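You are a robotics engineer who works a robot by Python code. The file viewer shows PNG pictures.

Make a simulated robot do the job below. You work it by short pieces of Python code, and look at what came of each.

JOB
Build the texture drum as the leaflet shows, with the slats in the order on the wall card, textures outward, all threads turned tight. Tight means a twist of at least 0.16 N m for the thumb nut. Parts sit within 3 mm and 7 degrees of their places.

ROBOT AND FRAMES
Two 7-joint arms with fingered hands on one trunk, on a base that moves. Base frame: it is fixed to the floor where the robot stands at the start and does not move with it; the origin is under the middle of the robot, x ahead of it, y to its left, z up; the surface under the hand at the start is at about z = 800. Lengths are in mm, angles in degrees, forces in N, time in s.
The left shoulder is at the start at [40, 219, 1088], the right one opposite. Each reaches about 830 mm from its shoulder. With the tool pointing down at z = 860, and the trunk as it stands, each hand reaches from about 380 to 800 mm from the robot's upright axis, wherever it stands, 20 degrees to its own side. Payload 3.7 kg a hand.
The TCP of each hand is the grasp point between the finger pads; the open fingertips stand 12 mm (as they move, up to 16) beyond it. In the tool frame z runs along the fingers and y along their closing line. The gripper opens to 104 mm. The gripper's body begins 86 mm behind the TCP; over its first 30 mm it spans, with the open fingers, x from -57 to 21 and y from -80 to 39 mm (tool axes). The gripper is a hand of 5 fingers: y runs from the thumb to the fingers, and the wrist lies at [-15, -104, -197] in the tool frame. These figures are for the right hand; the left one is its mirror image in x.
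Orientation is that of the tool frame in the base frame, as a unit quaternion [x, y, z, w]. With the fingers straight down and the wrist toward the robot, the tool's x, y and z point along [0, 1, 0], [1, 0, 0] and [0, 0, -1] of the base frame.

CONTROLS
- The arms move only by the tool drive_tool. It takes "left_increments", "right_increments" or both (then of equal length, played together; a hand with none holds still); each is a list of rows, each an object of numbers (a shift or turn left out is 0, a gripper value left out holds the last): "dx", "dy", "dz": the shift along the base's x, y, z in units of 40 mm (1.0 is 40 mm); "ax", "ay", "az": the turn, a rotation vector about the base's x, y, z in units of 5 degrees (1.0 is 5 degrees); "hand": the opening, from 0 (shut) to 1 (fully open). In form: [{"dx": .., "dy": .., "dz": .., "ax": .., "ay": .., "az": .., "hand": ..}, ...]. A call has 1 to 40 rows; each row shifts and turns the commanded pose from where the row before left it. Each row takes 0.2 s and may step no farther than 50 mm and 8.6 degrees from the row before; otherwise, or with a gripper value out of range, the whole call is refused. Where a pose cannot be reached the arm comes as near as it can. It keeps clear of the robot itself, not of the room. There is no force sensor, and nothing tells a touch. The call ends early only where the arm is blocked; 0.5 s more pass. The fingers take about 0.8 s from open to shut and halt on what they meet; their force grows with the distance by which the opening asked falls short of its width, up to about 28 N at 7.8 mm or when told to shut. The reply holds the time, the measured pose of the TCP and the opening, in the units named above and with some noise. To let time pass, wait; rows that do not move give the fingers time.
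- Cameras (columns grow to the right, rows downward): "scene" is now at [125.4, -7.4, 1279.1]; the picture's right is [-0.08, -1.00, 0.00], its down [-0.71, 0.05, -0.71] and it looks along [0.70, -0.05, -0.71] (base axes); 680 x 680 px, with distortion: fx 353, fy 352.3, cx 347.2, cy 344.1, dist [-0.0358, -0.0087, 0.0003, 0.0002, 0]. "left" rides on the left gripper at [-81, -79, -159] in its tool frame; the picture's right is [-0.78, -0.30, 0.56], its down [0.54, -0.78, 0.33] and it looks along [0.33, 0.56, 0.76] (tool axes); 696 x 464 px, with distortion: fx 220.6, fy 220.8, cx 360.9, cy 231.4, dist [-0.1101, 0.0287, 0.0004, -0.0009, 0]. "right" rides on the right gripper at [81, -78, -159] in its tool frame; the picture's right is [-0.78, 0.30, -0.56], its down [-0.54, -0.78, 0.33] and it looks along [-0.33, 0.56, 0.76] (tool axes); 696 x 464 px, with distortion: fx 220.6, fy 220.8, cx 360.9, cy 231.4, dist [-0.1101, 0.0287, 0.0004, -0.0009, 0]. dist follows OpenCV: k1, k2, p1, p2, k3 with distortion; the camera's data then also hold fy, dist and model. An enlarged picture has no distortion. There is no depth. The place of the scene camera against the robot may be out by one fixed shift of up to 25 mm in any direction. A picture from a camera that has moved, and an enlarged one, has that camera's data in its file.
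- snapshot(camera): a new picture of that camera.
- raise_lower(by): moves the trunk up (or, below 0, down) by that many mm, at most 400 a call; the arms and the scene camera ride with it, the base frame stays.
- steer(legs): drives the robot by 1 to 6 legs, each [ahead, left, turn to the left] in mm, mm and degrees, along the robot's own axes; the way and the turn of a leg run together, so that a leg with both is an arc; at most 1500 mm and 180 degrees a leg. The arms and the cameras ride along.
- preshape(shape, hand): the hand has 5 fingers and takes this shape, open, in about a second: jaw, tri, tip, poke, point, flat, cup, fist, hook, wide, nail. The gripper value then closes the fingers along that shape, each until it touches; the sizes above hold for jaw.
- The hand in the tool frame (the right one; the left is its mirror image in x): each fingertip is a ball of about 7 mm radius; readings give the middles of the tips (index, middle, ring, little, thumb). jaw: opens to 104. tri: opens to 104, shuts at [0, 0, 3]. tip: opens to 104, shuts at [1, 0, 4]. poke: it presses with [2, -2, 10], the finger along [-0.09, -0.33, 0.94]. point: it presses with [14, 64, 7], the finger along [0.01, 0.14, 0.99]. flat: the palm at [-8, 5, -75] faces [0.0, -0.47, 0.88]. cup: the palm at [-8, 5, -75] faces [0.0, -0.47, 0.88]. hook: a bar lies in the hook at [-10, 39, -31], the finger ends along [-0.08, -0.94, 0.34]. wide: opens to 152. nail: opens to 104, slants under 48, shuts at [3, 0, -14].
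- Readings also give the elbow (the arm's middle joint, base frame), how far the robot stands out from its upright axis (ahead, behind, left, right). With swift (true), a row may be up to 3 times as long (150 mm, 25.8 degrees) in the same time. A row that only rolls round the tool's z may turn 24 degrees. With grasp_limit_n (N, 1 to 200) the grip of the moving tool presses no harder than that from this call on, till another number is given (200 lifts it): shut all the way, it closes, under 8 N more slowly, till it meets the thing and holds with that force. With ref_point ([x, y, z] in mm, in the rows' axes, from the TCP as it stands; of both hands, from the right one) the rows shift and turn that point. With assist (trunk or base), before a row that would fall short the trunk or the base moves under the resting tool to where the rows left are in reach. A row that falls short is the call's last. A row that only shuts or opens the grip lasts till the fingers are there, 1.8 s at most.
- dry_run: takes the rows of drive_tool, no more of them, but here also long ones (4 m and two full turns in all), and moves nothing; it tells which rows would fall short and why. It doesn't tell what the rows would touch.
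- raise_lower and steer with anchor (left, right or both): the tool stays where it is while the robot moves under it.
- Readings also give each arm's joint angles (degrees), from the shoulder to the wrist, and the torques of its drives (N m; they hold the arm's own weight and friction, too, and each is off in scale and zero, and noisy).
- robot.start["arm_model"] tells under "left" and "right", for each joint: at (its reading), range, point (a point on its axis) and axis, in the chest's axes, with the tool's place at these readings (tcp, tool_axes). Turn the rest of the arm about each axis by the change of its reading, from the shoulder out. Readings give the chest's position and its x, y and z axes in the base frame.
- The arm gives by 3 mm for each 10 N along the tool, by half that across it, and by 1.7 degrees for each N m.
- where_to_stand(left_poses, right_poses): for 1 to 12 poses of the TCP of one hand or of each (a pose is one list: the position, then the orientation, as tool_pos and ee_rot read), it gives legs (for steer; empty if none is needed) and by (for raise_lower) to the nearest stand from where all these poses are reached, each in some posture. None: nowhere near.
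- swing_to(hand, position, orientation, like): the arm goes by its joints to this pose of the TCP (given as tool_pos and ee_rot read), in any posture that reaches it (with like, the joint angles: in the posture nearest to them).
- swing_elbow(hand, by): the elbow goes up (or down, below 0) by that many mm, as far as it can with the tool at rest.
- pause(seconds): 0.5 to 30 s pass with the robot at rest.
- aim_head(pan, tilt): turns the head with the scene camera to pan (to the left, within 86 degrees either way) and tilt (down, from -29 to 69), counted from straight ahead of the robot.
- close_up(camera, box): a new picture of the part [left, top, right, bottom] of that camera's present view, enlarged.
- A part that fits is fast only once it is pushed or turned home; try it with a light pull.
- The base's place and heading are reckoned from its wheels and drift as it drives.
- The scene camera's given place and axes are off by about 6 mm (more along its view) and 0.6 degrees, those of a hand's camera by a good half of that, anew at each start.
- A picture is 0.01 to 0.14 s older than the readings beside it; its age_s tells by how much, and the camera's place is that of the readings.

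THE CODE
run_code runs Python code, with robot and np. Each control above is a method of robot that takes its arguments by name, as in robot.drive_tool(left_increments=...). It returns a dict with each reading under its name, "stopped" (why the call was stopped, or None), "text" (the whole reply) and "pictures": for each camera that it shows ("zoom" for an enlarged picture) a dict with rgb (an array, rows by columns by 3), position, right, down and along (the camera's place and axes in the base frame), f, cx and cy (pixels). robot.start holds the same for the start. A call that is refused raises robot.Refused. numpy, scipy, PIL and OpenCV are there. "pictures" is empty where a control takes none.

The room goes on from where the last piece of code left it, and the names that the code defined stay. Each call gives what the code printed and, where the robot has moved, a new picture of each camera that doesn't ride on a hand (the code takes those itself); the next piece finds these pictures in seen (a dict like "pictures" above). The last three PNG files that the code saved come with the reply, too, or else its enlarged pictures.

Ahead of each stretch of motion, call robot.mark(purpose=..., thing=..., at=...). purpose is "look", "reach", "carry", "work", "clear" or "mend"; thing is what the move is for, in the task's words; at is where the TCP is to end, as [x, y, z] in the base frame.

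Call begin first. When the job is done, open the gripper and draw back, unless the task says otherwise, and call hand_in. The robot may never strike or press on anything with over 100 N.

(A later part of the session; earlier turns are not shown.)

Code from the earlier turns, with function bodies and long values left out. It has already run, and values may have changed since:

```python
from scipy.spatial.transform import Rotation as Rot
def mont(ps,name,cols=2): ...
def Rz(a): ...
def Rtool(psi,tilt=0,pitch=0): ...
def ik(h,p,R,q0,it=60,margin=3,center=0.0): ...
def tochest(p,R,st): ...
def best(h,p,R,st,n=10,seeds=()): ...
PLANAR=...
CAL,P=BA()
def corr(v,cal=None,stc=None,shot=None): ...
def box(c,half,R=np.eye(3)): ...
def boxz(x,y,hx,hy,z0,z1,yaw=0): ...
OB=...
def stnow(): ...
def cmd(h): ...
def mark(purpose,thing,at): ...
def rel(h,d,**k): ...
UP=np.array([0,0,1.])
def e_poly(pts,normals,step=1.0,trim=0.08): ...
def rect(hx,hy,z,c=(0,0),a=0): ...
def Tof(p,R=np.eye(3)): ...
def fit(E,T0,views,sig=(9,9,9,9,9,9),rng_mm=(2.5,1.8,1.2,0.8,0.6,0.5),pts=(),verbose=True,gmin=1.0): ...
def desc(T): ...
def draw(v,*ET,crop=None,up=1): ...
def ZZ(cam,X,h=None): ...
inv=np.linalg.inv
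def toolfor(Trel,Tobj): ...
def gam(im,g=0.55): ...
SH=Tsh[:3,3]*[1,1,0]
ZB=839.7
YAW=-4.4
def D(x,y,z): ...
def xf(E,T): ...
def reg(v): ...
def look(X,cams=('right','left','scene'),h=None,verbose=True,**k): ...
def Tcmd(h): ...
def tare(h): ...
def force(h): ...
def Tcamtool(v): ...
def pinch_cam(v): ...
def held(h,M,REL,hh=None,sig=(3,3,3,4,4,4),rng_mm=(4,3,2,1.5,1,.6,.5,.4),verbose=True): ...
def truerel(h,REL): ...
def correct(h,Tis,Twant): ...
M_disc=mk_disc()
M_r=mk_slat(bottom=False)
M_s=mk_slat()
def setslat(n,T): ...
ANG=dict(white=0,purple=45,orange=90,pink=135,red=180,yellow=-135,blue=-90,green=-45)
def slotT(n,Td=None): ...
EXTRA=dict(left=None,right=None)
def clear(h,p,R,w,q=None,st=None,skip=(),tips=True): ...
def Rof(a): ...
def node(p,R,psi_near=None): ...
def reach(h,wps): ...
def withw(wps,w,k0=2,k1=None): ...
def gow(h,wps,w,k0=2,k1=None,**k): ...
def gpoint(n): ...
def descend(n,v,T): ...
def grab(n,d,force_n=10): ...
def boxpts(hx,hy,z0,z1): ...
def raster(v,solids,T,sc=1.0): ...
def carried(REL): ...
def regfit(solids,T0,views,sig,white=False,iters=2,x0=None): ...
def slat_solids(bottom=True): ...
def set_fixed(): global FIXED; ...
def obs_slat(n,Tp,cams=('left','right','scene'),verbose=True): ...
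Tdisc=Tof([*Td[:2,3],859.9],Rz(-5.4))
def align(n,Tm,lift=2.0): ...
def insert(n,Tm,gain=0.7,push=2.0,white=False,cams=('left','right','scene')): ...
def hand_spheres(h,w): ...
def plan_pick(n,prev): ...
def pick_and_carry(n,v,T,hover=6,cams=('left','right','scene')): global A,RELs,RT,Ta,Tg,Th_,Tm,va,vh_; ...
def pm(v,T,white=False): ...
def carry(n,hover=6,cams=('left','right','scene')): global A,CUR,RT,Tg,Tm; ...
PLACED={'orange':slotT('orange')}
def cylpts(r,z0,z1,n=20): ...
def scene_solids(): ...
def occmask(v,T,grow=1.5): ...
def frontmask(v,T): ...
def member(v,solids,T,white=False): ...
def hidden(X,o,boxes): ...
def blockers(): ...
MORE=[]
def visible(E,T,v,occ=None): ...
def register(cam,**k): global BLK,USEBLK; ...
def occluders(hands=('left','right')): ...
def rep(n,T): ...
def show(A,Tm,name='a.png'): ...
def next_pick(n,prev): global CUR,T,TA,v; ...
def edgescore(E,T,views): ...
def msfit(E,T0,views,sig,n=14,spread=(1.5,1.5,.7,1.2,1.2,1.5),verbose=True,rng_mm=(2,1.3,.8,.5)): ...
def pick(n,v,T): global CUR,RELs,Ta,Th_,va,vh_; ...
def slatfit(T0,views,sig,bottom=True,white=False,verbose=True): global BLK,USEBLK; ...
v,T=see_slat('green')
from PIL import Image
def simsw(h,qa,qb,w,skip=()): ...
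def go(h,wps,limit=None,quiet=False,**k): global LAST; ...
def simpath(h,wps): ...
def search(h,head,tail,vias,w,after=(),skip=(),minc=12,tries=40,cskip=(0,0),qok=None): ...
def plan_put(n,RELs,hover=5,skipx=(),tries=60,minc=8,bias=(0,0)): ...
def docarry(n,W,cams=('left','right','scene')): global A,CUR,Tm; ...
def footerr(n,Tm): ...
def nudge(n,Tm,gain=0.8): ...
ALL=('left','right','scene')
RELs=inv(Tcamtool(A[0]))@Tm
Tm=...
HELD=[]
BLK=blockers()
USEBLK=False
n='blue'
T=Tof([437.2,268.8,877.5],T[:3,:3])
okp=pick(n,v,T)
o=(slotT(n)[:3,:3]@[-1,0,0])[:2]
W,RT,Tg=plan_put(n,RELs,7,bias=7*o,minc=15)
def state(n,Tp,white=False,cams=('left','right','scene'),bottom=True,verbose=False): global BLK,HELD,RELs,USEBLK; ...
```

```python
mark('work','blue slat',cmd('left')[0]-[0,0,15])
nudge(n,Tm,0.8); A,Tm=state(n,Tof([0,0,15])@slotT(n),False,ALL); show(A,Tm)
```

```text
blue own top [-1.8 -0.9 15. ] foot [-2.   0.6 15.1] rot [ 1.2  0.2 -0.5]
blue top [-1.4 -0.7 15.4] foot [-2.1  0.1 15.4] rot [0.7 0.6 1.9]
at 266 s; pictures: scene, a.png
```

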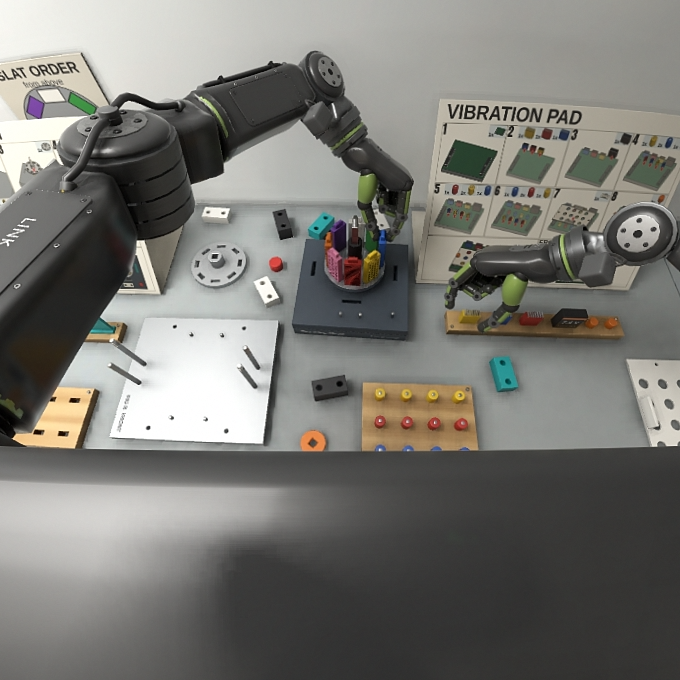

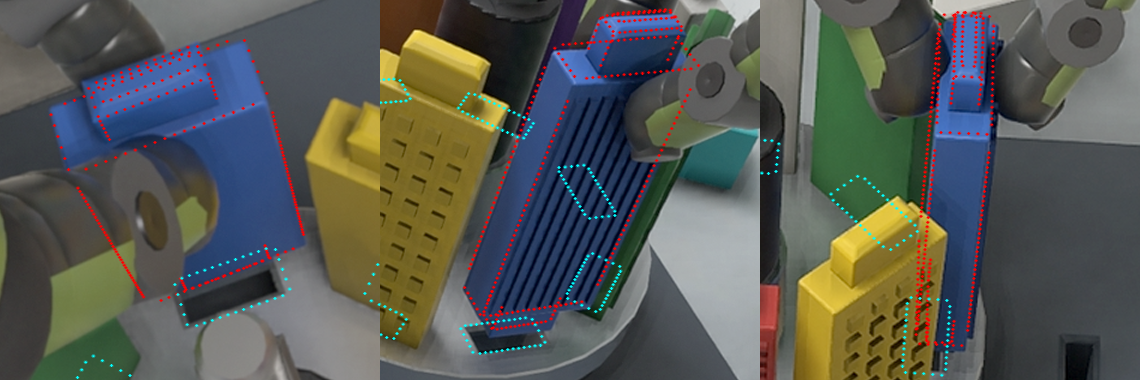

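```python
Tm2=slotT(n)@Tof([-1.7,-0.4,14.7],Rot.from_rotvec([0.6,0.4,0.3],degrees=True).as_matrix())
A,Tm=insert(n,Tm2,0.9,cams=ALL); show(A,Tm)
```

```text
left at [ 681.6 -247.1  917.8] psi,tilt,pitch [-95.  -25.5  -1.7] off cmd [-0.3 -0.1  2.1] [-0.3  0.1 -0.1] w 8.2 tips [-0.3, 9.5, 4.7] [-1.4, -10.5, 3.0] q [76.1, -3.2, -91.5, 28.9, 129.8, -81.8, -62.4] z 1228.9
F [1.7 0.9 5.2]
blue own top [-1.6 -0.4 -0.1] foot [-1.4  0.6 -0.1] rot [ 0.8 -0.2 -1. ]
blue top [-1.6  0.2  0.8] foot [-0.8 -0.1  0.8] rot [-0.2 -0.7  4.5]
at 268 s; pictures: scene, a.png
```

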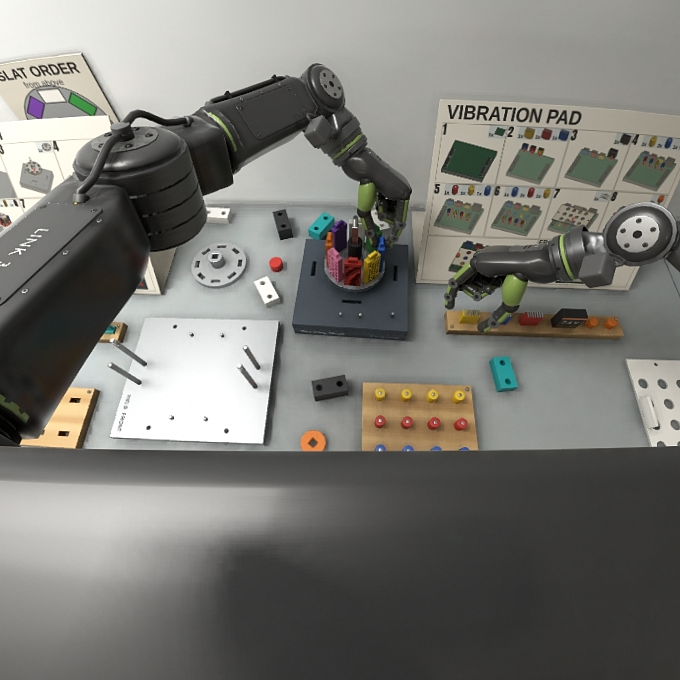

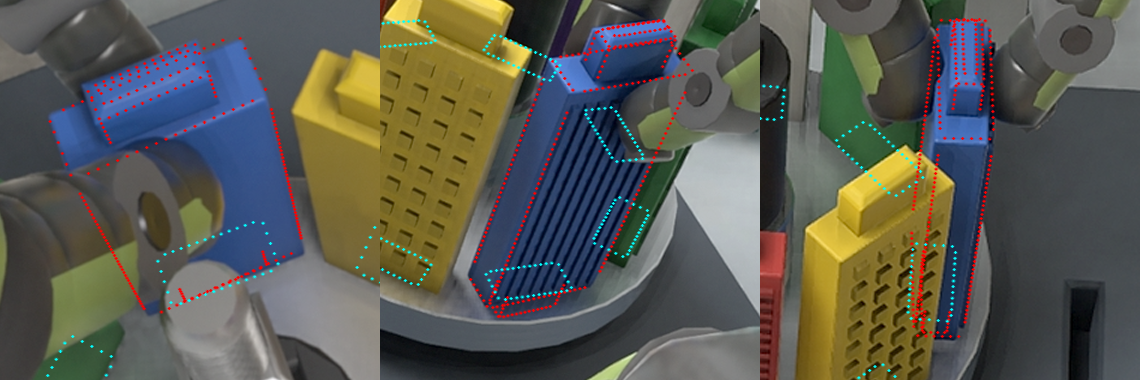

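```python
PLACED['blue']=slotT('blue'); setslat('blue',slotT('blue'))
register('scene',verbose=True); vs=reg(ZZ('scene',np.array([724,70,815.]),75))
T0=Tof([724,70,810.5]); 
Td1=fit(M_disc,T0,[vs],sig=(5,5,0.5,.3,.3,8),rng_mm=(4,3,2,1.5,1,.6,.5)); 
mont([draw(vs,(M_disc,Td1),up=1)],'a.png',1); print(desc(Tdisc))
st=stnow()
for psi in (0,-20,-35,-50):
  for t in (-12,-18,-24):
    R=Rtool(psi,t); pp=Td1[:3,3]+[0,0,12.5]-R@[0,0,3.8]; pb=D(0,0,102.5)-Rz(-4.4)@R@[0,0,3.8]
    b=best('left',pp,R,st,n=5); b2=best('left',pb,Rz(-4.4)@R,st,n=5)
    print(psi,t,round(b[0][0]),clear('left',pp,R,44,b[0][1],st,('table',))[:2],'|',round(b2[0][0]),clear('left',pb,Rz(-4.4)@R,28,b2[0][1],st,(),False)[:2])
```

```text
reg scene 6 shift at target [-0.6 -0.4 -0.8] rot [ 0.   0.1 -0. ]
fit p [722.6  70.1 810.8] yaw 1.1 lean x 0.1 y -0.1 sd [0.2 0.1 0.3 0.1 0.1 0.1] [(448, 0.11)]
p [ 680.4 -200.8  859.9] yaw -5.4 lean x 0.0 y -0.0
0 -12 51 [(25.4, 'leaf', 44), (73.1, 'w2', 1)] | 38 [(5.1, 'thread', 16), (11.7, 'shaft', 16)]
0 -18 54 [(14.7, 'leaf', 44), (73.1, 'w2', 1)] | 37 [(7.9, 'thread', 16), (12.1, 'shaft', 16)]
0 -24 56 [(4.7, 'leaf', 44), (73.2, 'w2', 1)] | 36 [(10.5, 'thread', 16), (12.8, 'shaft', 16)]
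-20 -12 60 [(19.5, 'leaf', 62), (83.3, 'w2', 1)] | 41 [(4.4, 'thread', 16), (11.1, 'shaft', 16)]
-20 -18 64 [(6.9, 'leaf', 46), (83.3, 'w2', 1)] | 42 [(7.1, 'thread', 16), (11.4, 'shaft', 16)]
-20 -24 69 [(-5.6, 'leaf', 45), (71.6, 'guards', 55)] | 43 [(9.7, 'thread', 16), (11.9, 'shaft', 16)]
-35 -12 69 [(-1.1, 'leaf', 62), (88.3, 'w2', 0)] | 46 [(4.5, 'thread', 16), (11.2, 'shaft', 16)]
-35 -18 63 [(-15.4, 'leaf', 62), (85.4, 'guards', 55)] | 49 [(7.1, 'thread', 16), (11.4, 'shaft', 16)]
-35 -24 57 [(-27.3, 'leaf', 62), (76.2, 'guards', 54)] | 52 [(9.6, 'thread', 16), (11.8, 'shaft', 16)]
-50 -12 56 [(-20.8, 'leaf', 62), (80.7, 'w2', 0)] | 49 [(5.1, 'thread', 16), (11.5, 'shaft', 0)]
-50 -18 49 [(-37.2, 'leaf', 62), (80.8, 'w2', 0)] | 49 [(7.6, 'thread', 16), (11.7, 'shaft', 0)]
-50 -24 45 [(-52.0, 'leaf', 62), (80.9, 'w2', 0)] | 51 [(10.0, 'thread', 16), (11.9, 'shaft', 0)]
at 268 s; pictures: a.png
```

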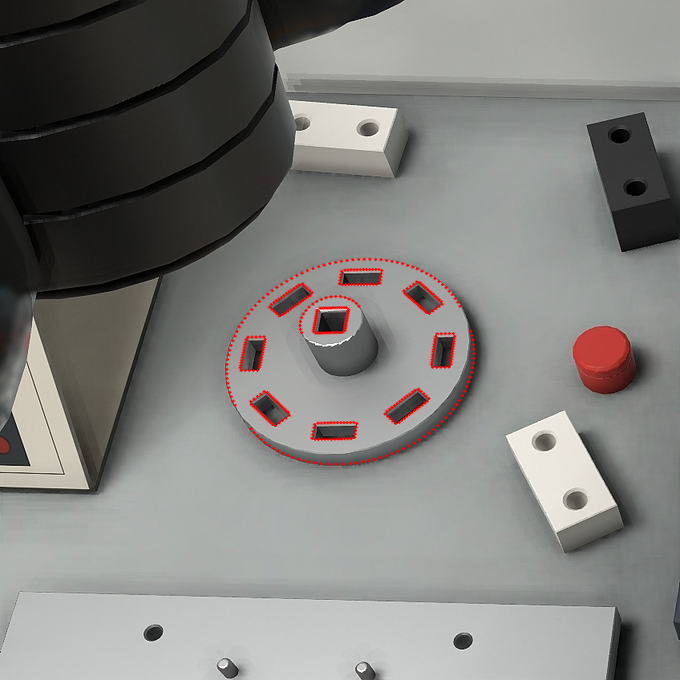

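```python
Rg=Rtool(10,-16); pg=Td1[:3,3]+[0,0,12.5]-Rg@[0,0,3.8]
OB['disc1']=boxz(722.6,70.1,54,54,801,811); OB['hub1']=boxz(722.6,70.1,12,12,811,833)
print(clear('left',pg,Rg,46,None,None,('table','hub1','disc1')))
n0=node(*cmd('left'),-95); nA=node(pg,Rg,0); o=(slotT('blue')[:3,:3]@[-1,0,0])[:2]
head=[n0,n0+[0,0,42,0,0,0],n0+np.r_[o*10,88,0,0,0]]; tail=[nA+[-6,-6,100,0,0,0],nA+[0,0,42,0,0,0]]
vias=[[np.array([x,y,z,ps,-20,0])] for x in (640,680) for y in (-140,-90,-40) for z in (1010,1030) for ps in (-45,-25,-5)]
W=search('left',head,tail,vias,40,after=[dict(p=pg)],cskip=(2,0),minc=12,qok=lambda q:q[1]<80)
if W:
    mark('clear','blue slat',cmd('left')[0]+[0,0,60]); go('left',[dict(w=20,n=3)],limit=200,quiet=True)
    mark('reach','top disc',pg)
    if gow('left',W,46,k0=4):
        v=ZZ('left',Td1[:3,3]+[0,0,5],100); T=fit(M_disc,Td1,[v],sig=(4,4,1.5,.5,.5,3),rng_mm=(4,3,2,1.5,1,.6,.5))
        register('scene',verbose=False); vs=reg(ZZ('scene',D(0,0,50))); vs['occ']=None
        mont([draw(v,(M_disc,T),up=0.8),draw(vs,*[(e_poly(rect(1.2,6.2,8.7),[UP],1.2),t) for t in PLACED.values()],crop=(D(0,0,60),215),up=1.2)],'a.png',2)
        print(pinch_cam(v))
```

```text
[(19.5, 'leaf', 43), (67.9, 'w2', 1), (85.9, 'rig', 9), (105.3, 'postsL', 48)]
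path 17 rows via [[680, -140, 1010, -45, -20, 0]] clear (16.2, 'thread', 1, 0) tried 1 q [  86.   57. -119.  100.   38.  -33.   94.]
left at [721.8  71.8 868.8] psi,tilt,pitch [  9.8 -15.9   0.1] off cmd [-0.6  0.7 -0.2] [ 0.1  0.2 -0.2] w 45.8 tips [-0.1, 30.6, 3.3] [0.3, -31.1, 3.3] q [85.6, 57.4, -117.0, 100.3, 39.2, -33.6, 91.0] z 1226.9
fit p [723.   69.4 811.3] yaw 0.9 lean x -0.2 y 0.3 sd [0.1 0.  0.2 0.1 0.1 0.1] [(345, 0.16)]
[721.3  71.5 864.8]
at 273 s; pictures: scene, a.png
```

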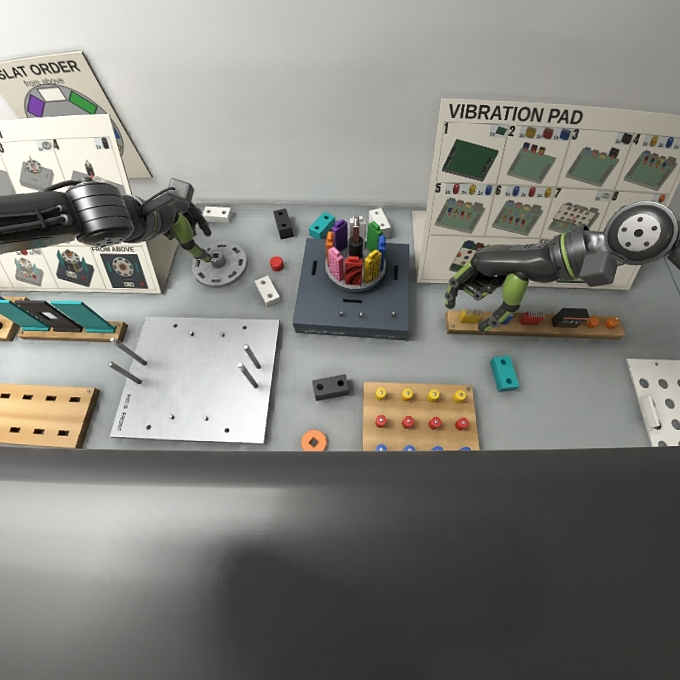

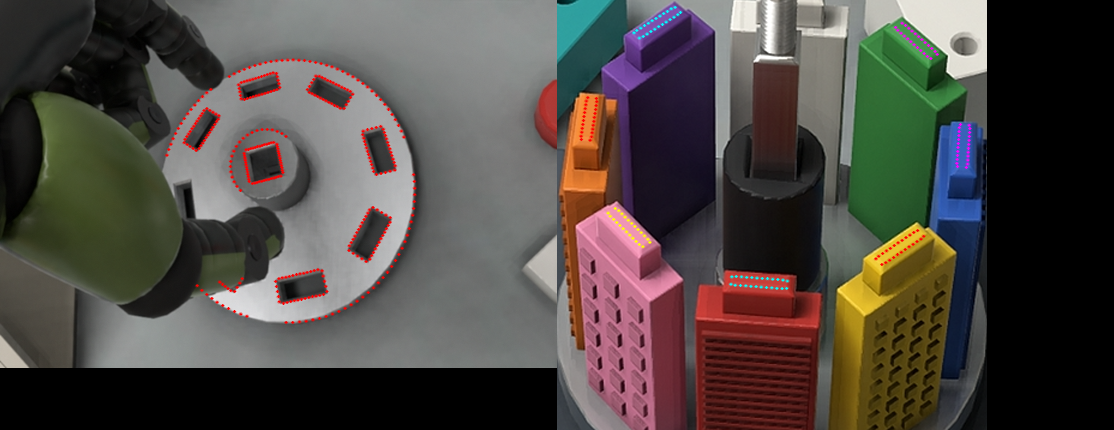

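```python
d=T[:3,3]+[0,0,12.5]-pinch_cam(v)
go('left',[rel('left',d+[0,0,18],w=42,step=13),rel('left',d+[0,0,3],step=8)],quiet=True)
v=ZZ('left',T[:3,3]+[0,0,5],120); T=fit(M_disc,T,[v],sig=(3,3,1.5,.5,.5,3),rng_mm=(3,2,1.5,1,.6,.5)); d=T[:3,3]+[0,0,12.5]-pinch_cam(v); print('left to go',d)
if np.abs(d[:2]).max()<4:
    go('left',[rel('left',d,w=36,n=2)],quiet=True); go('left',[dict(w=0)],limit=20)
    REL0=inv(Tcamtool(v))@Tof(T[:3,3]-d,T[:3,:3])
    mark('carry','top disc',D(0,0,106)); tare('left')
    go('left',[rel('left',[0,0,8],step=4),rel('left',[0,-3,25],step=17)]); print(force('left'))
    v,Th,RELd=held('left',M_disc,REL0,120); print(REL0[:3,3],RELd[:3,3])
    mont([draw(v,(M_disc,Th),up=0.9)],'a.png',1)
```

```text
fit p [723.5  70.3 810.4] yaw 1.0 lean x -0.1 y 0.1 sd [0.1 0.  0.2 0.2 0.1 0.1] [(287, 0.17)]
left to go [-0.2  2.3 -4.5]
left at [722.3  70.4 826.3] psi,tilt,pitch [  9.8 -15.8   0.2] off cmd [-1.7 -0.9 -0.3] [ 0.2  0.2 -0.2] w 20.6 tips [-0.6, 18.5, 4.6] [2.5, -17.8, 2.8] q [77.8, 54.6, -114.4, 95.0, 32.4, -31.0, 95.2] z 1226.9
left at [722.5  67.9 851. ] psi,tilt,pitch [  9.8 -15.8   0.2] off cmd [-1.5 -0.4 -0.6] [ 0.2  0.2 -0.2] w 20.9 tips [-4.0, 17.3, 4.5] [-0.9, -17.9, 2.5] q [82.1, 55.7, -115.8, 98.1, 36.1, -33.0, 93.3] z 1227.8
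[-2.7  1.5  1.2]
fit p [724.3  65.5 837.1] yaw -3.2 lean x 0.4 y 1.6 sd [0.1 0.  0.2 0.2 0.1 0.1] [(308, 0.14)]
[ 3.7  1.1 16.1] [ 0.1  1.1 14.7]
at 280 s; pictures: scene, a.png
```

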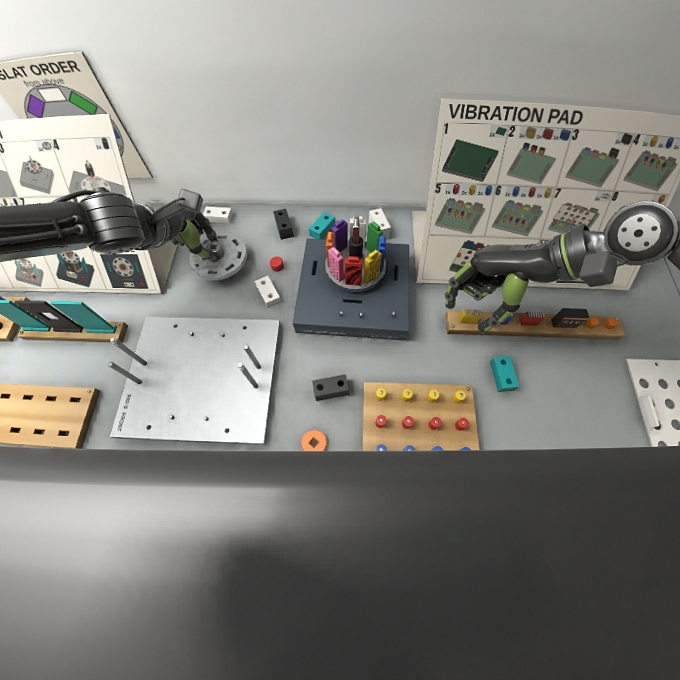

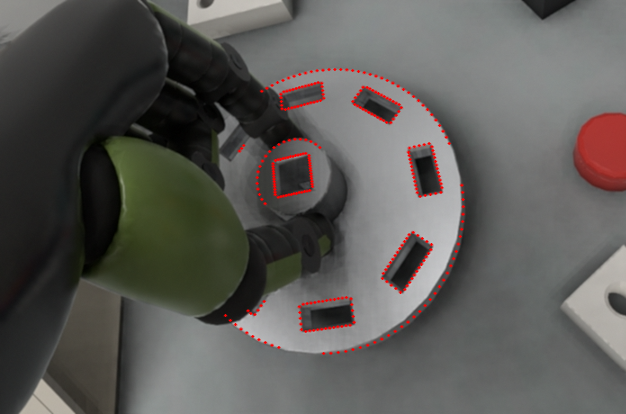

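```python
HELD=[]
Ar=look(D(0,0,70),('right','scene'),verbose=True)
M_top=e_poly(rect(2.5,7.5,7.4),[UP],1.2)
BLK=blockers(); USEBLK=False
Mring=np.vstack([xf(np.array(M_r)[np.array(M_r)[:,2]>-25],inv(Tdisc)@slotT(k)) for k in ANG])
BLK=[box(T_[:3,3]-30*T_[:3,2],(4,13,29),T_[:3,:3]) for T_ in PLACED.values()]+blockers()[:9]; USEBLK=True
Tr=fit(Mring,Tdisc,Ar,sig=(1,1,1,.2,.2,3),rng_mm=(1.5,1,.7,.5,.4))
mont([draw(dict(a,occ=None),(Mring,Tr),up=0.9) for a in Ar],'a.png',2); USEBLK=False
yr=np.degrees(np.arctan2(Tr[1,0],Tr[0,0])); print(yr)
Twant=Tof([SH[0],SH[1],ZB+135+10+6],Rz(yr)); RT=truerel('left',RELd); pB,RB=toolfor(RT,Twant)
n0=node(*cmd('left'),0); nB=node(pB,RB,0); print(n0,nB)
EXTRA['left']=np.array([np.r_[(RT@[48*np.cos(a),48*np.sin(a),-5,1])[:3],7] for a in np.radians(np.arange(0,360,20))])
W=search('left',[n0,n0+[-5,-20,110,0,0,0]],[nB+[5,60,18,0,0,0],nB+[0,0,14,0,0,0],nB],[[]],28,after=[dict(p=pB-[0,0,64])],skip=('disc1','hub1'),minc=8); EXTRA['left']=None
if W and go('left',W):
    Ao=look(D(0,0,140),ALL,verbose=True)
```

```text
reg right 6 shift at target [ 0.4  0.5 -2.1] rot [-0.   0.1  0.3]
reg scene 6 shift at target [-0.7 -0.4 -0.8] rot [-0.   0.1 -0. ]
fit p [ 680.5 -200.7  860.1] yaw -5.2 lean x 0.1 y -0.0 sd [0. 0. 0. 0. 0. 0.] [(981, 0.2), (1037, 0.19)]
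-5.187254945714448
[723.9  68.3 851.6  10.  -16.    0. ] [ 680.  -197.4 1004.7    7.8  -14.2   -0.4]
path 10 rows via [] clear (19.8, 'thread', 64, 7) tried 1 q [  98.   22. -106.  110.   51.  -70.  112.]
left at [ 679.9 -199.  1005. ] psi,tilt,pitch [  8.1 -14.3  -0.1] off cmd [-0.1 -1.6  0.3] [-0.2  0.2  0.1] w 21.0 tips [-3.2, 17.7, 3.8] [-4.4, -17.8, 3.5] q [98.7, 21.9, -106.1, 110.5, 51.9, -70.3, 112.6] z 1226.1
reg left 5 shift at target [ 1.8 -0.8 -1.5] rot [-0.  -0.   0.1]
reg right 6 shift at target [ 0.1  0.  -1.4] rot [-0.2  0.1  0.2]
reg scene 6 shift at target [-0.6 -0.7 -0.9] rot [ 0.  -0.1 -0.1]
at 282 s; pictures: scene, a.png
```

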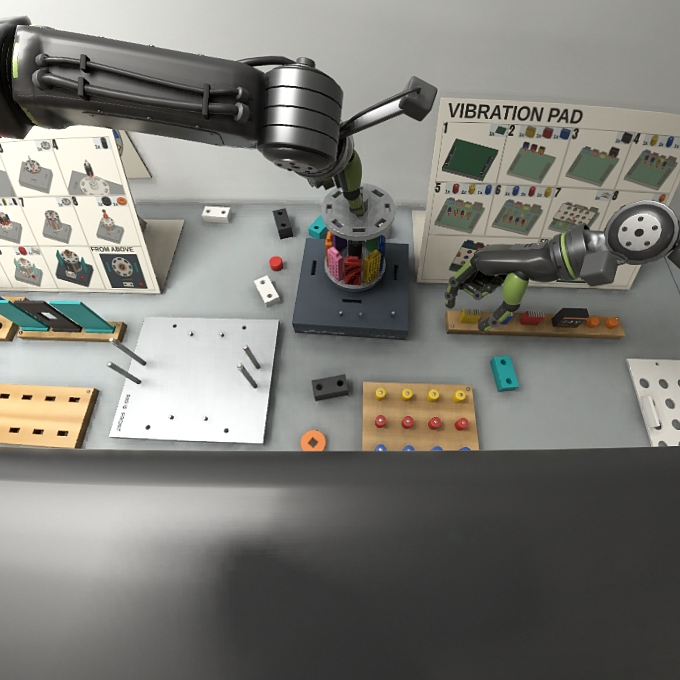

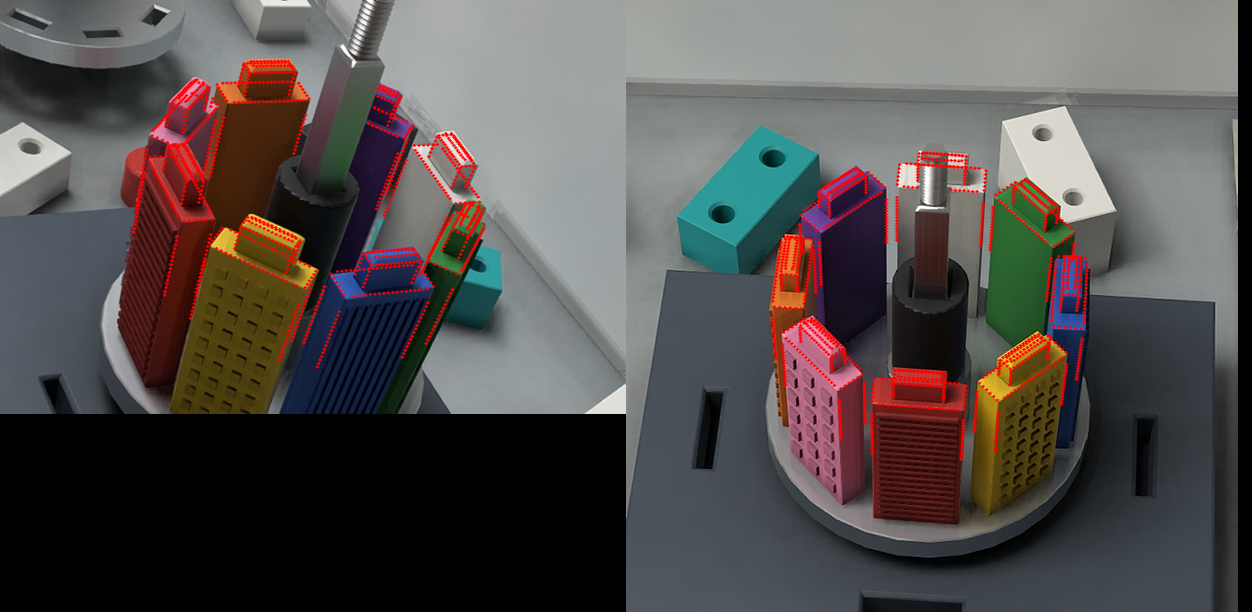

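```python
Tring=Tof([SH[0],SH[1],ZB+90],Rz(yr))
def dstate(cams=ALL,verbose=False):
    global RELd,MORE
    Tp=Tcmd('left')@truerel('left',RELd)
    MORE=[boxz(*Tp[:2,3],54,22,Tp[2,3]-10,Tp[2,3],a) for a in range(0,180,45)]
    out=[]
    for c in cams:
        register(c,verbose=verbose); out.append(reg(ZZ(c,Tp[:3,3],125 if c=='left' else None)))
    MORE=[]
    T1=fit(M_disc,Tcamtool(out[0])@RELd,out[:1],sig=(3,3,2,3,3,4),rng_mm=(3,2,1.5,1,.6,.5),verbose=False); RELd=inv(Tcamtool(out[0]))@T1
    T2=fit(M_disc,T1,out,sig=(2,2,2,2,2,2),rng_mm=(2,1.5,1,.6,.5),verbose=False)
    for nm,T_ in (('own',T1),('all',T2)):
        e=inv(Tring)@T_; print(nm,e[:3,3],Rot.from_matrix(e[:3,:3]).as_rotvec(degrees=True))
    mont([draw(dict(v,rgb=gam(v['rgb'],.8)),(M_disc,T2),crop=(T2[:3,3]-[0,0,8],260),up=0.85) for v in out],'a.png',3)
    return out,T2
Ad,Td=dstate()
```

```text
own [-0.5 -3.6 61.8] [-0.7  1.1 -0. ]
all [-0.4 -3.3 60.9] [-0.6  0.8  1.2]
at 282 s; pictures: a.png
```

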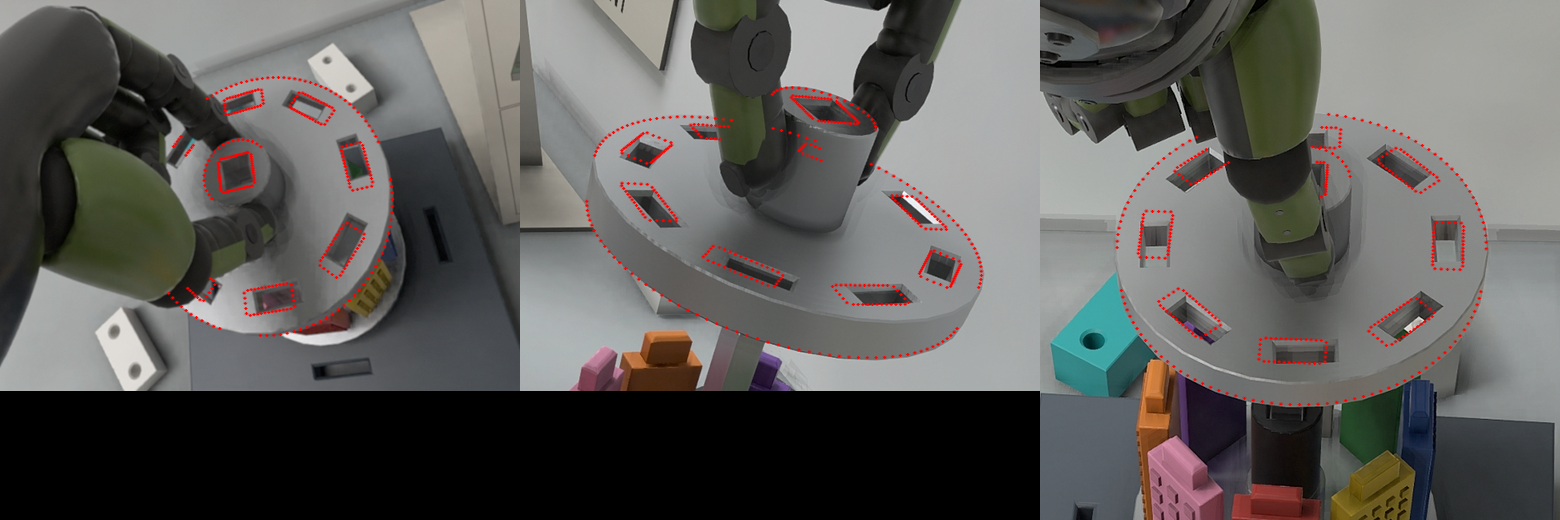

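```python
def yawfit(M,T0,views,span=(-9,-6,-3,0,3,6,9),sig=(2,2,2,2,2,3),rng_mm=(2,1.5,1,.6,.5)):
    cv_=[corr(v) for v in views]; res=[]
    for a in span:
        T=fit(M,T0@Tof([0,0,0],Rz(a)),views,sig=sig,rng_mm=rng_mm,verbose=False); res.append((edgescore(np.array(M),T,cv_),T))
    return max(res,key=lambda r:r[0])[1]
def dstate(cams=ALL,verbose=False,span=(-6,-3,0,3,6)):
    global RELd,MORE
    Tp=Tcmd('left')@truerel('left',RELd)
    MORE=[boxz(*Tp[:2,3],54,22,Tp[2,3]-10,Tp[2,3],a) for a in range(0,180,45)]
    out=[]
    for c in cams:
        register(c,verbose=verbose); out.append(reg(ZZ(c,Tp[:3,3],125 if c=='left' else None)))
    MORE=[]
    T1=fit(M_disc,Tcamtool(out[0])@RELd,out[:1],sig=(3,3,2,3,3,4),rng_mm=(3,2,1.5,1,.6,.5),verbose=False)
    T2=yawfit(M_disc,T1,out,span); RELd=inv(Tcamtool(out[0]))@T2
    for nm,T_ in (('own',T1),('all',T2)):
        e=inv(Tring)@T_; print(nm,e[:3,3],Rot.from_matrix(e[:3,:3]).as_rotvec(degrees=True))
    mont([draw(dict(v,rgb=gam(v['rgb'],.8)),(M_disc,T2),crop=(T2[:3,3]-[0,0,8],260),up=0.85) for v in out],'a.png',3)
    return out,T2
Ad,Td=dstate(span=(-9,-6,-3,0,3,6,9)); print(RELd[:3,3])
```

```text
own [-0.5 -3.5 61.7] [-0.8  1.   0.2]
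all [-0.2 -3.2 60.8] [-0.7  1.1  6.1]
[-1.7  0.5 14.7]
at 282 s; pictures: a.png
```

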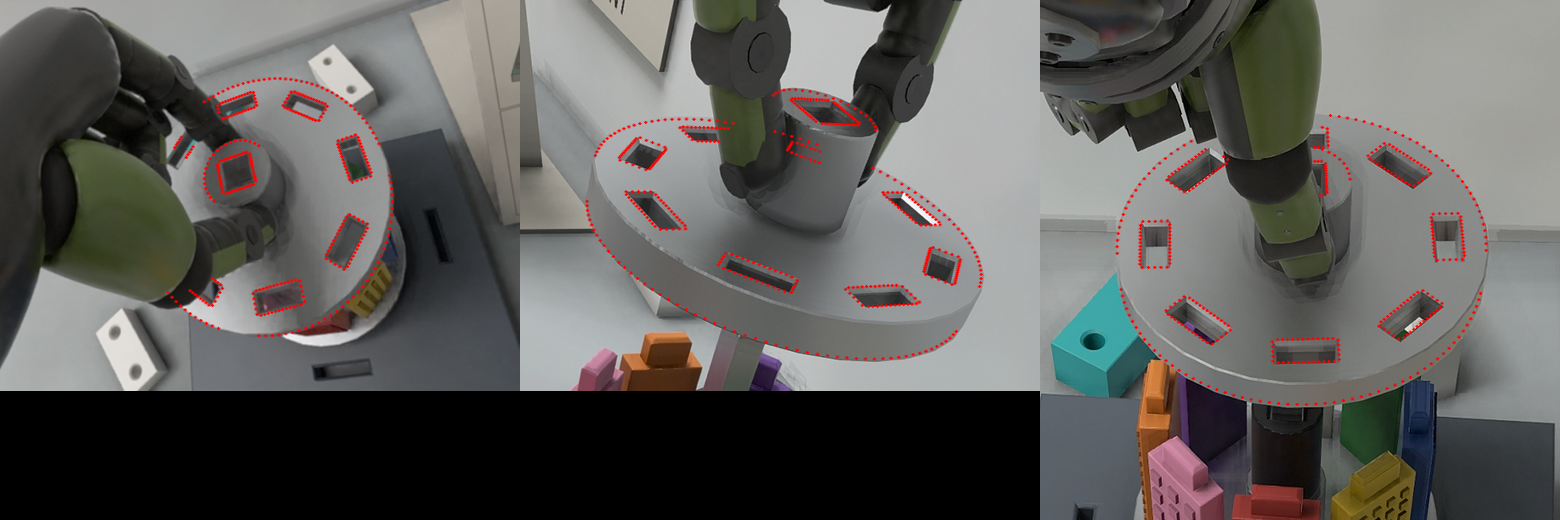

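```python
def dmove(Td,z,gain=0.8,step=7,first=True):
    Tw=Tring@Tof([0,0,Td[2,3]-Tring[2,3]]); p,R=correct('left',Td,Tw); c,Rc=cmd('left')
    # gain on the shift of the disc centre only
    sh=(Tw[:3,3]-Td[:3,3]); p=p-(1-gain)*np.r_[sh[:2],0]
    dz=z-(Td[2,3]-Tring[2,3]); tare('left')
    go('left',([dict(p=p+[0,0,max(dz,-2)],R=R,n=2)] if first else [])+[dict(p=p+[0,0,dz],R=R,step=step)]); print('F',force('left'))
mark('work','top disc',D(0,0,106))
dmove(Td,41); Ad,Td=dstate()
```

```text
left at [ 681.4 -196.5  983.6] psi,tilt,pitch [  2.  -13.8  -1.5] off cmd [ 0.6 -1.4 -1.4] [-0.1  0.1  0.2] w 21.0 tips [-3.2, 17.7, 3.8] [-2.7, -18.5, 2.8] q [96.2, 23.8, -107.8, 110.6, 47.4, -65.3, 107.9] z 1226.1
F [ 1.7 -0.8 -2. ]
own [ 1.6  0.8 40. ] [ 0.6  1.  -0.6]
all [ 0.7  0.5 39.9] [ 0.6 -0.3 -0.7]
at 284 s; pictures: scene, a.png
```

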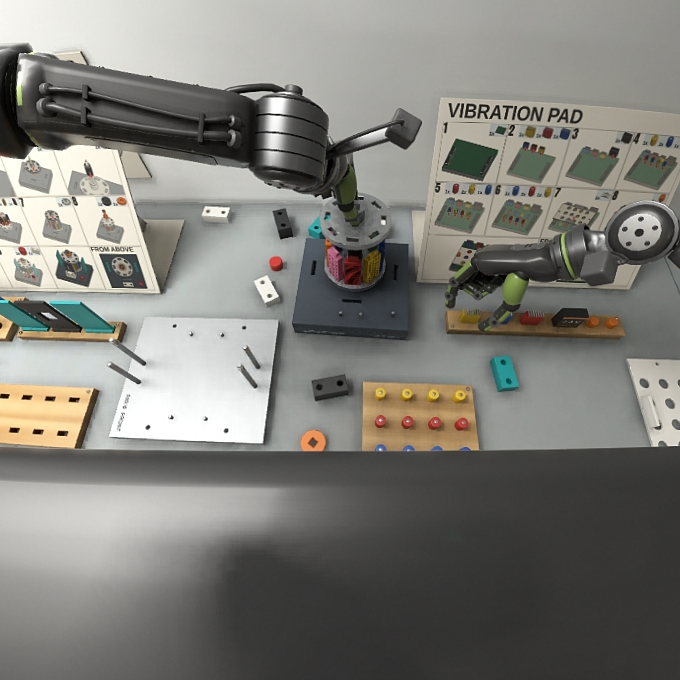

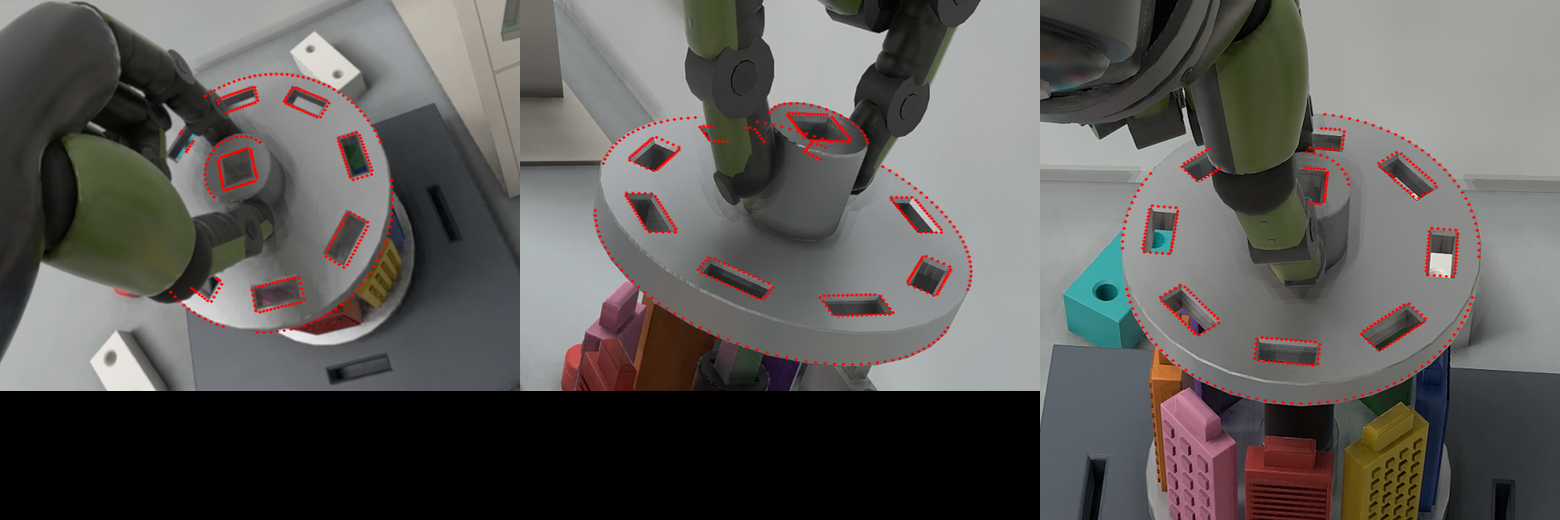

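```python
dmove(Td,13,0.6,step=5,first=False); Ad,Td=dstate()
```

```text
left at [ 678.9 -196.7  958.1] psi,tilt,pitch [  2.4 -14.3  -1.2] off cmd [-1.5 -1.5  0. ] [-0.1  0.  -0.1] w 20.9 tips [-3.2, 17.7, 3.8] [-3.6, -18.3, 3.4] q [92.8, 23.2, -109.7, 109.7, 42.8, -64.2, 110.7] z 1228.6
F [ 0.2 -0.1 -0.9]
own [-0.6  0.1 13.9] [-0.2  0.8  0.3]
all [-1.2  0.3 13.4] [-0.  -0.2  0.4]
at 286 s; pictures: scene, a.png
```

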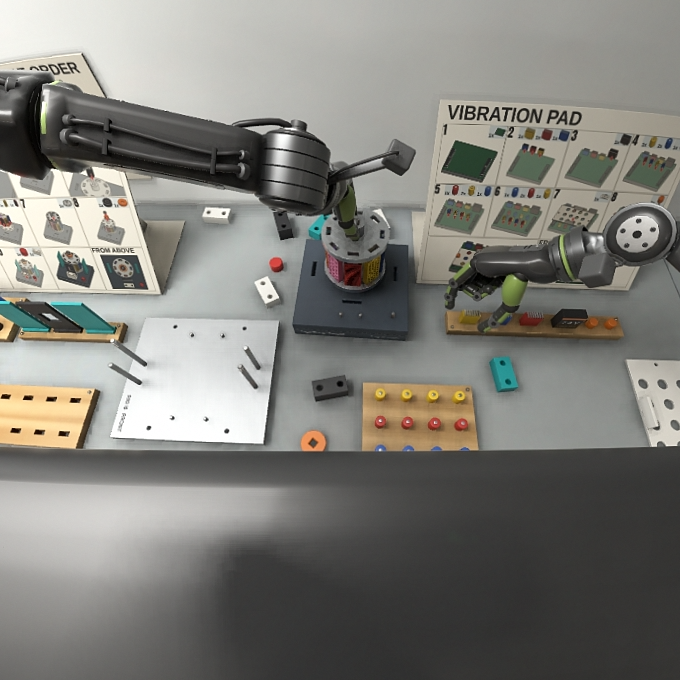

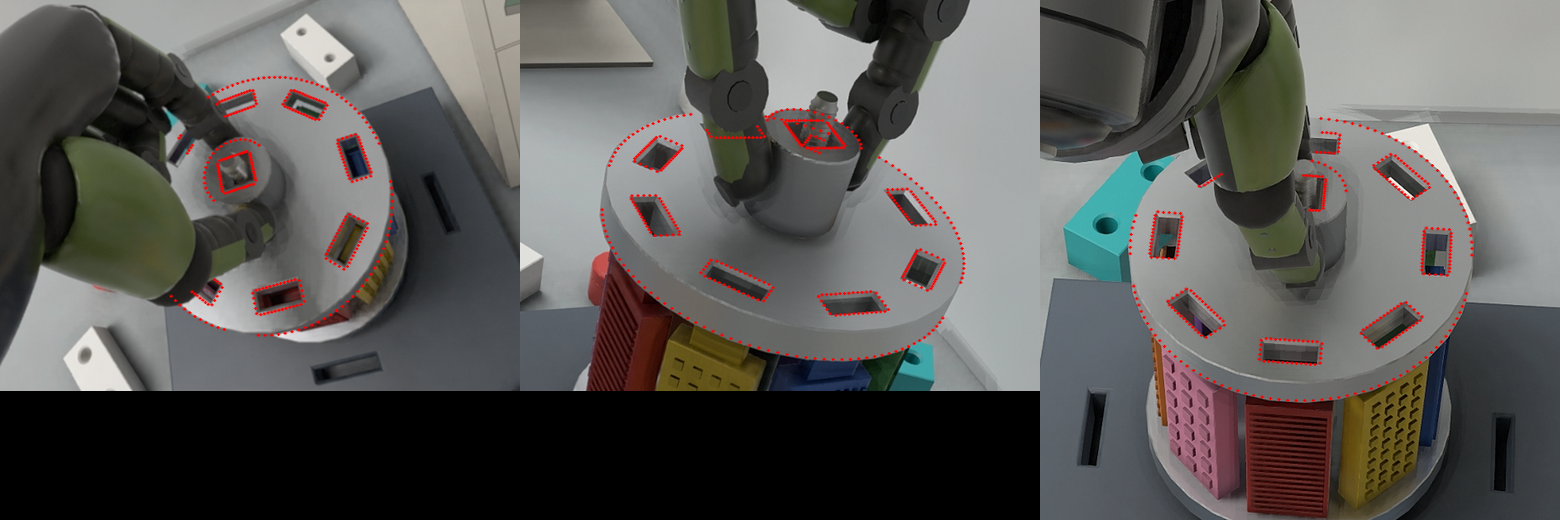

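```python
dmove(Td,-2.5,1.0,step=2.7,first=False); Ad,Td=dstate()
```

```text
left at [ 680.7 -196.7  943.7] psi,tilt,pitch [  1.9 -14.2  -1.3] off cmd [-0.9 -1.1  1.6] [-0.1 -0.3 -0.1] w 20.6 tips [-3.2, 17.7, 3.8] [-3.6, -18.3, 3.4] q [91.0, 22.9, -110.2, 108.3, 41.0, -63.0, 110.4] z 1229.6
F [-3.   1.3  8.5]
own [ 0.  -0.6  1.4] [-0.1  0.8  0.3]
all [-0.4 -0.4  0.9] [ 0.  -0.4  0.2]
at 287 s; pictures: scene, a.png
```

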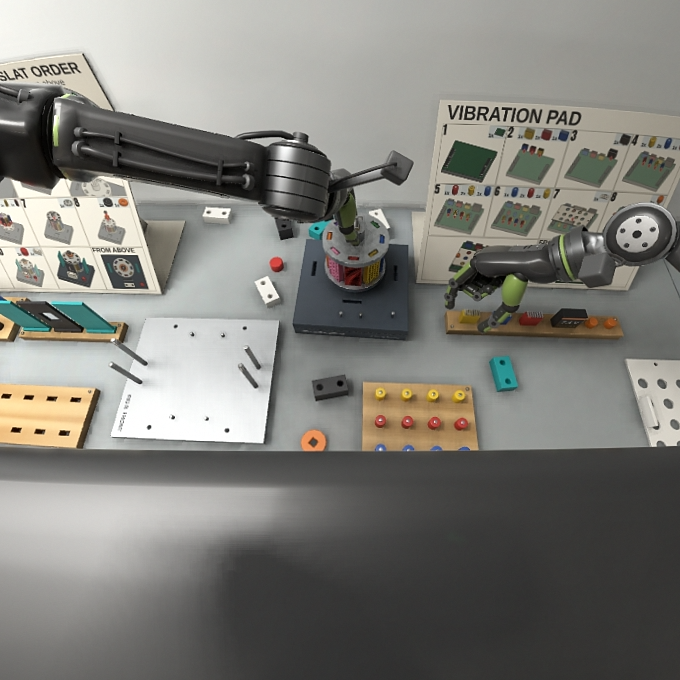

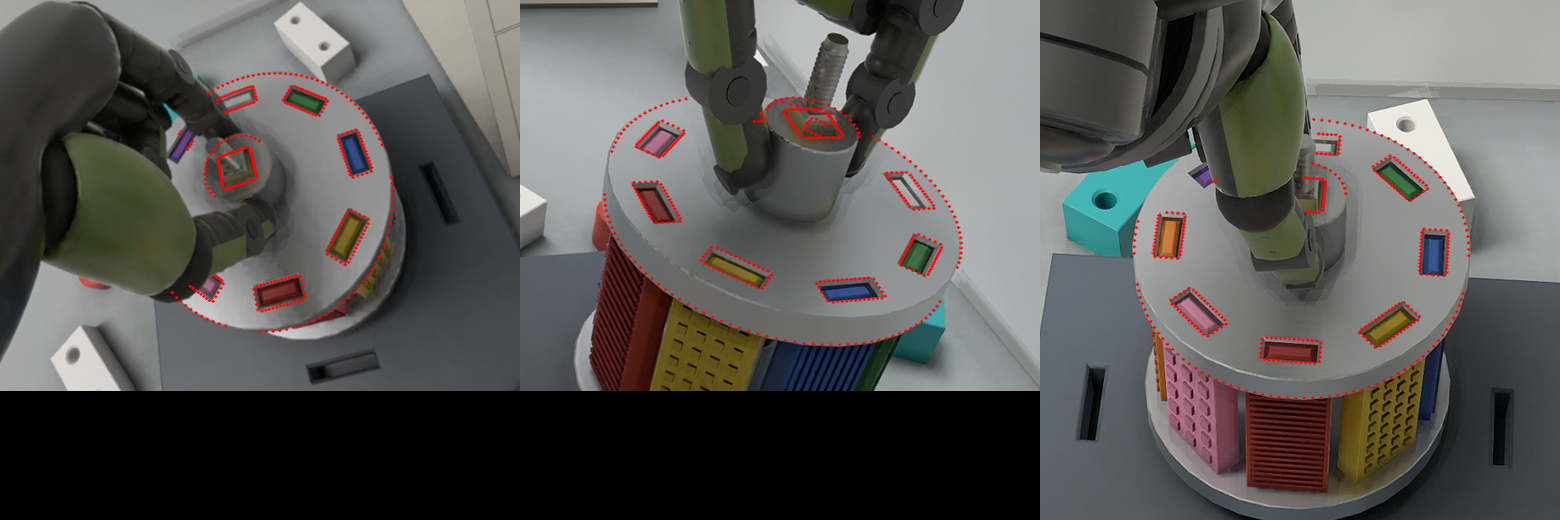

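```python
Ttop=Td.copy()
OB['top']=boxz(*SH[:2],50,50,ZB+80,ZB+91,YAW); OB['top45']=boxz(*SH[:2],50,50,ZB+80,ZB+91,YAW+45); OB['hubT']=boxz(*SH[:2],12,12,ZB+91,ZB+113,YAW)
for k in ('disc1','hub1'): OB.pop(k,None)
vo=reg(ZZ('scene',np.array([373,-134,808.]),40)); Image.fromarray(vo['rgb']).save('a.png')
print(PLANAR if 'PLANAR' in globals() else None); print({k:np.round(v_).tolist() for k,v_ in P.items()})
def psirange(h,p,st,tilt=0,psi0=None,n=8):
    out=[]
    psi0=psi0 if psi0 is not None else (-30 if h=='left' else 30)
    for b in best(h,p,Rtool(psi0,tilt),st,n=n)[:4]:
        r=[]
        for sgn in (-1,1):
            q=b[1].copy(); ps=psi0
            while abs(ps-psi0)<300:
                pc,Rc=tochest(p,Rtool(ps+sgn*8,tilt),st); q2,e,el=ik(h,pc,Rc,q,25,margin=3,center=0.15)
                if e>1 or np.abs(q2-q).max()>45: break
                q=q2; ps+=sgn*8
            r.append(ps)
        out.append((r[1]-r[0],r,b[1].round().astype(int).tolist()))
    return max(out) if out else None
for h in ('left','right'):
  for by in (-350,-270,-190,-110,-30):
    for zc in (1230,1150):
        print(h,by,zc,psirange(h,D(0,0,135),(190,by,0,zc)))
```

```text
['hBL', 'hBR', 'hFL', 'hFR', 'w1a', 'w1b', 'w2a', 'w2b', 'w3a', 'w3b', 't1a', 't1b', 't2a', 't2b', 'k2a', 'k2b', 'k1a', 'k1b', 'orange', 'hub1', 'rsR', 'gsR', 'gsL', 'cFL', 'cFR', 'cBL', 'cBR', 'bBL', 'bBR', 'bFL', 'y2', 'y3', 'y4', 'r2', 'r3', 'r4', 'b4']
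{'PLB': [504.0, 165.0, 910.0], 'PLF': [470.0, 166.0, 899.0], 'PRB': [498.0, -35.0, 899.0], 'PRF': [464.0, -34.0, 910.0], 'b4': [354.0, -363.0, 839.0], 'bBL': [758.0, -107.0, 841.0], 'bBR': [742.0, -306.0, 841.0], 'bFL': [569.0, -92.0, 840.0], 'brass': [501.0, -365.0, 813.0], 'cBL': [597.0, 186.0, 815.0], 'cBR': [589.0, -63.0, 815.0], 'cFL': [378.0, 193.0, 815.0], 'cFR': [370.0, -56.0, 815.0], 'gsL': [563.0, 418.0, 819.0], 'gsR': [579.0, 232.0, 819.0], 'hBL': [578.0, 126.0, 815.0], 'hBR': [574.0, -2.0, 815.0], 'hFL': [394.0, 132.0, 815.0], 'hFR': [390.0, 4.0, 815.0], 'hub1': [724.0, 70.0, 833.0], 'hub2': [372.0, -463.0, 833.0], 'k1a': [836.0, -46.0, 829.0], 'k1b': [804.0, -57.0, 828.0], 'k2a': [458.0, -142.0, 829.0], 'k2b': [465.0, -176.0, 828.0], 'lc': [682.0, 232.0, 853.0], 'ldot': [664.0, 206.0, 824.0], 'orange': [373.0, -134.0, 809.0], 'pBL': [560.0, 91.0, 822.0], 'pBR': [558.0, 35.0, 822.0], 'pFL': [410.0, 96.0, 822.0], 'pFR': [408.0, 40.0, 822.0], 'pin1': [584.0, -176.0, 851.0], 'pin2': [582.0, -210.0, 851.0], 'pin3': [583.0, -265.0, 852.0], 'r2': [401.0, -281.0, 839.0], 'r3': [399.0, -323.0, 839.0], 'r4': [397.0, -365.0, 839.0], 'red': [718.0, -46.0, 820.0], 'rsR': [452.0, 248.0, 819.0], 'sblue': [438.0, 269.0, 886.0], 'sgreen': [385.0, 401.0, 886.0], 'sorange': [384.0, 358.0, 886.0], 'spacer': [825.0, -196.0, 839.0], 'spurple': [439.0, 313.0, 886.0], 'sred': [440.0, 356.0, 886.0], 'swhite': [382.0, 271.0, 886.0], 'syellow': [383.0, 315.0, 886.0], 't1a': [831.0, -142.0, 822.0], 't1b': [802.0, -124.0, 822.0], 't2a': [504.0, -452.0, 822.0], 't2b': [470.0, -455.0, 822.0], 'tip': [680.0, -201.0, 975.0], 'w1a': [855.0, 112.0, 818.0], 'w1b': [851.0, 78.0, 818.0], 'w2a': [670.0, -26.0, 818.0], 'w2b': [640.0, -42.0, 818.0], 'w3a': [831.0, -247.0, 835.0], 'w3b': [798.0, -257.0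, 835.0], 'y2': [444.0, -282.0, 839.0], 'y3': [443.0, -324.0, 839.0], 'y4': [441.0, -366.0, 839.0], 'spink': [442.0, 400.0, 886.0]}
left -350 1230 (336, [-214, 122], [65, 50, -71, 113, 57, -64, 32])
left -350 1150 (336, [-206, 130], [86, 52, -81, 113, 70, -65, 35])
left -270 1230 (336, [-214, 122], [70, 38, -76, 110, 51, -68, 43])
left -270 1150 (328, [-206, 122], [83, 38, -78, 111, 63, -72, 44])
left -190 1230 (288, [-174, 114], [74, 25, -81, 104, 48, -71, 51])
left -190 1150 (288, [-174, 114], [118, 19, -120, 105, 75, -44, 66])
left -110 1230 (208, [-142, 66], [76, 11, -85, 94, 47, -71, 56])
left -110 1150 (208, [-142, 66], [89, 11, -85, 95, 59, -73, 57])
left -30 1230 (136, [-118, 18], [78, -3, -86, 79, 47, -70, 57])
left -30 1150 (136, [-118, 18], [102, -4, -101, 80, 71, -61, 63])
right -350 1230 (160, [-34, 126], [73, 1, -81, 84, 43, -74, 54])
right -350 1150 (160, [-34, 126], [91, 1, -87, 85, 60, -72, 58])
right -270 1230 (224, [-74, 150], [37, -9, -35, 97, 9, -95, 12])
right -270 1150 (224, [-74, 150], [92, 16, -89, 98, 62, -70, 58])
right -190 1230 (328, [-122, 206], [80, 29, -88, 106, 51, -65, 53])
right -190 1150 (304, [-122, 182], [67, 23, -58, 107, 50, -88, 39])
right -110 1230 (336, [-122, 214], [60, 40, -64, 111, 50, -72, 35])
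right -110 1150 (328, [-122, 206], [74, 41, -66, 112, 61, -77, 37])
right -30 1230 (328, [-122, 206], [75, 56, -83, 112, 62, -56, 32])
right -30 1150 (336, [-130, 206], [88, 56, -84, 113, 73, -62, 31])
at 287 s; pictures: a.png
```

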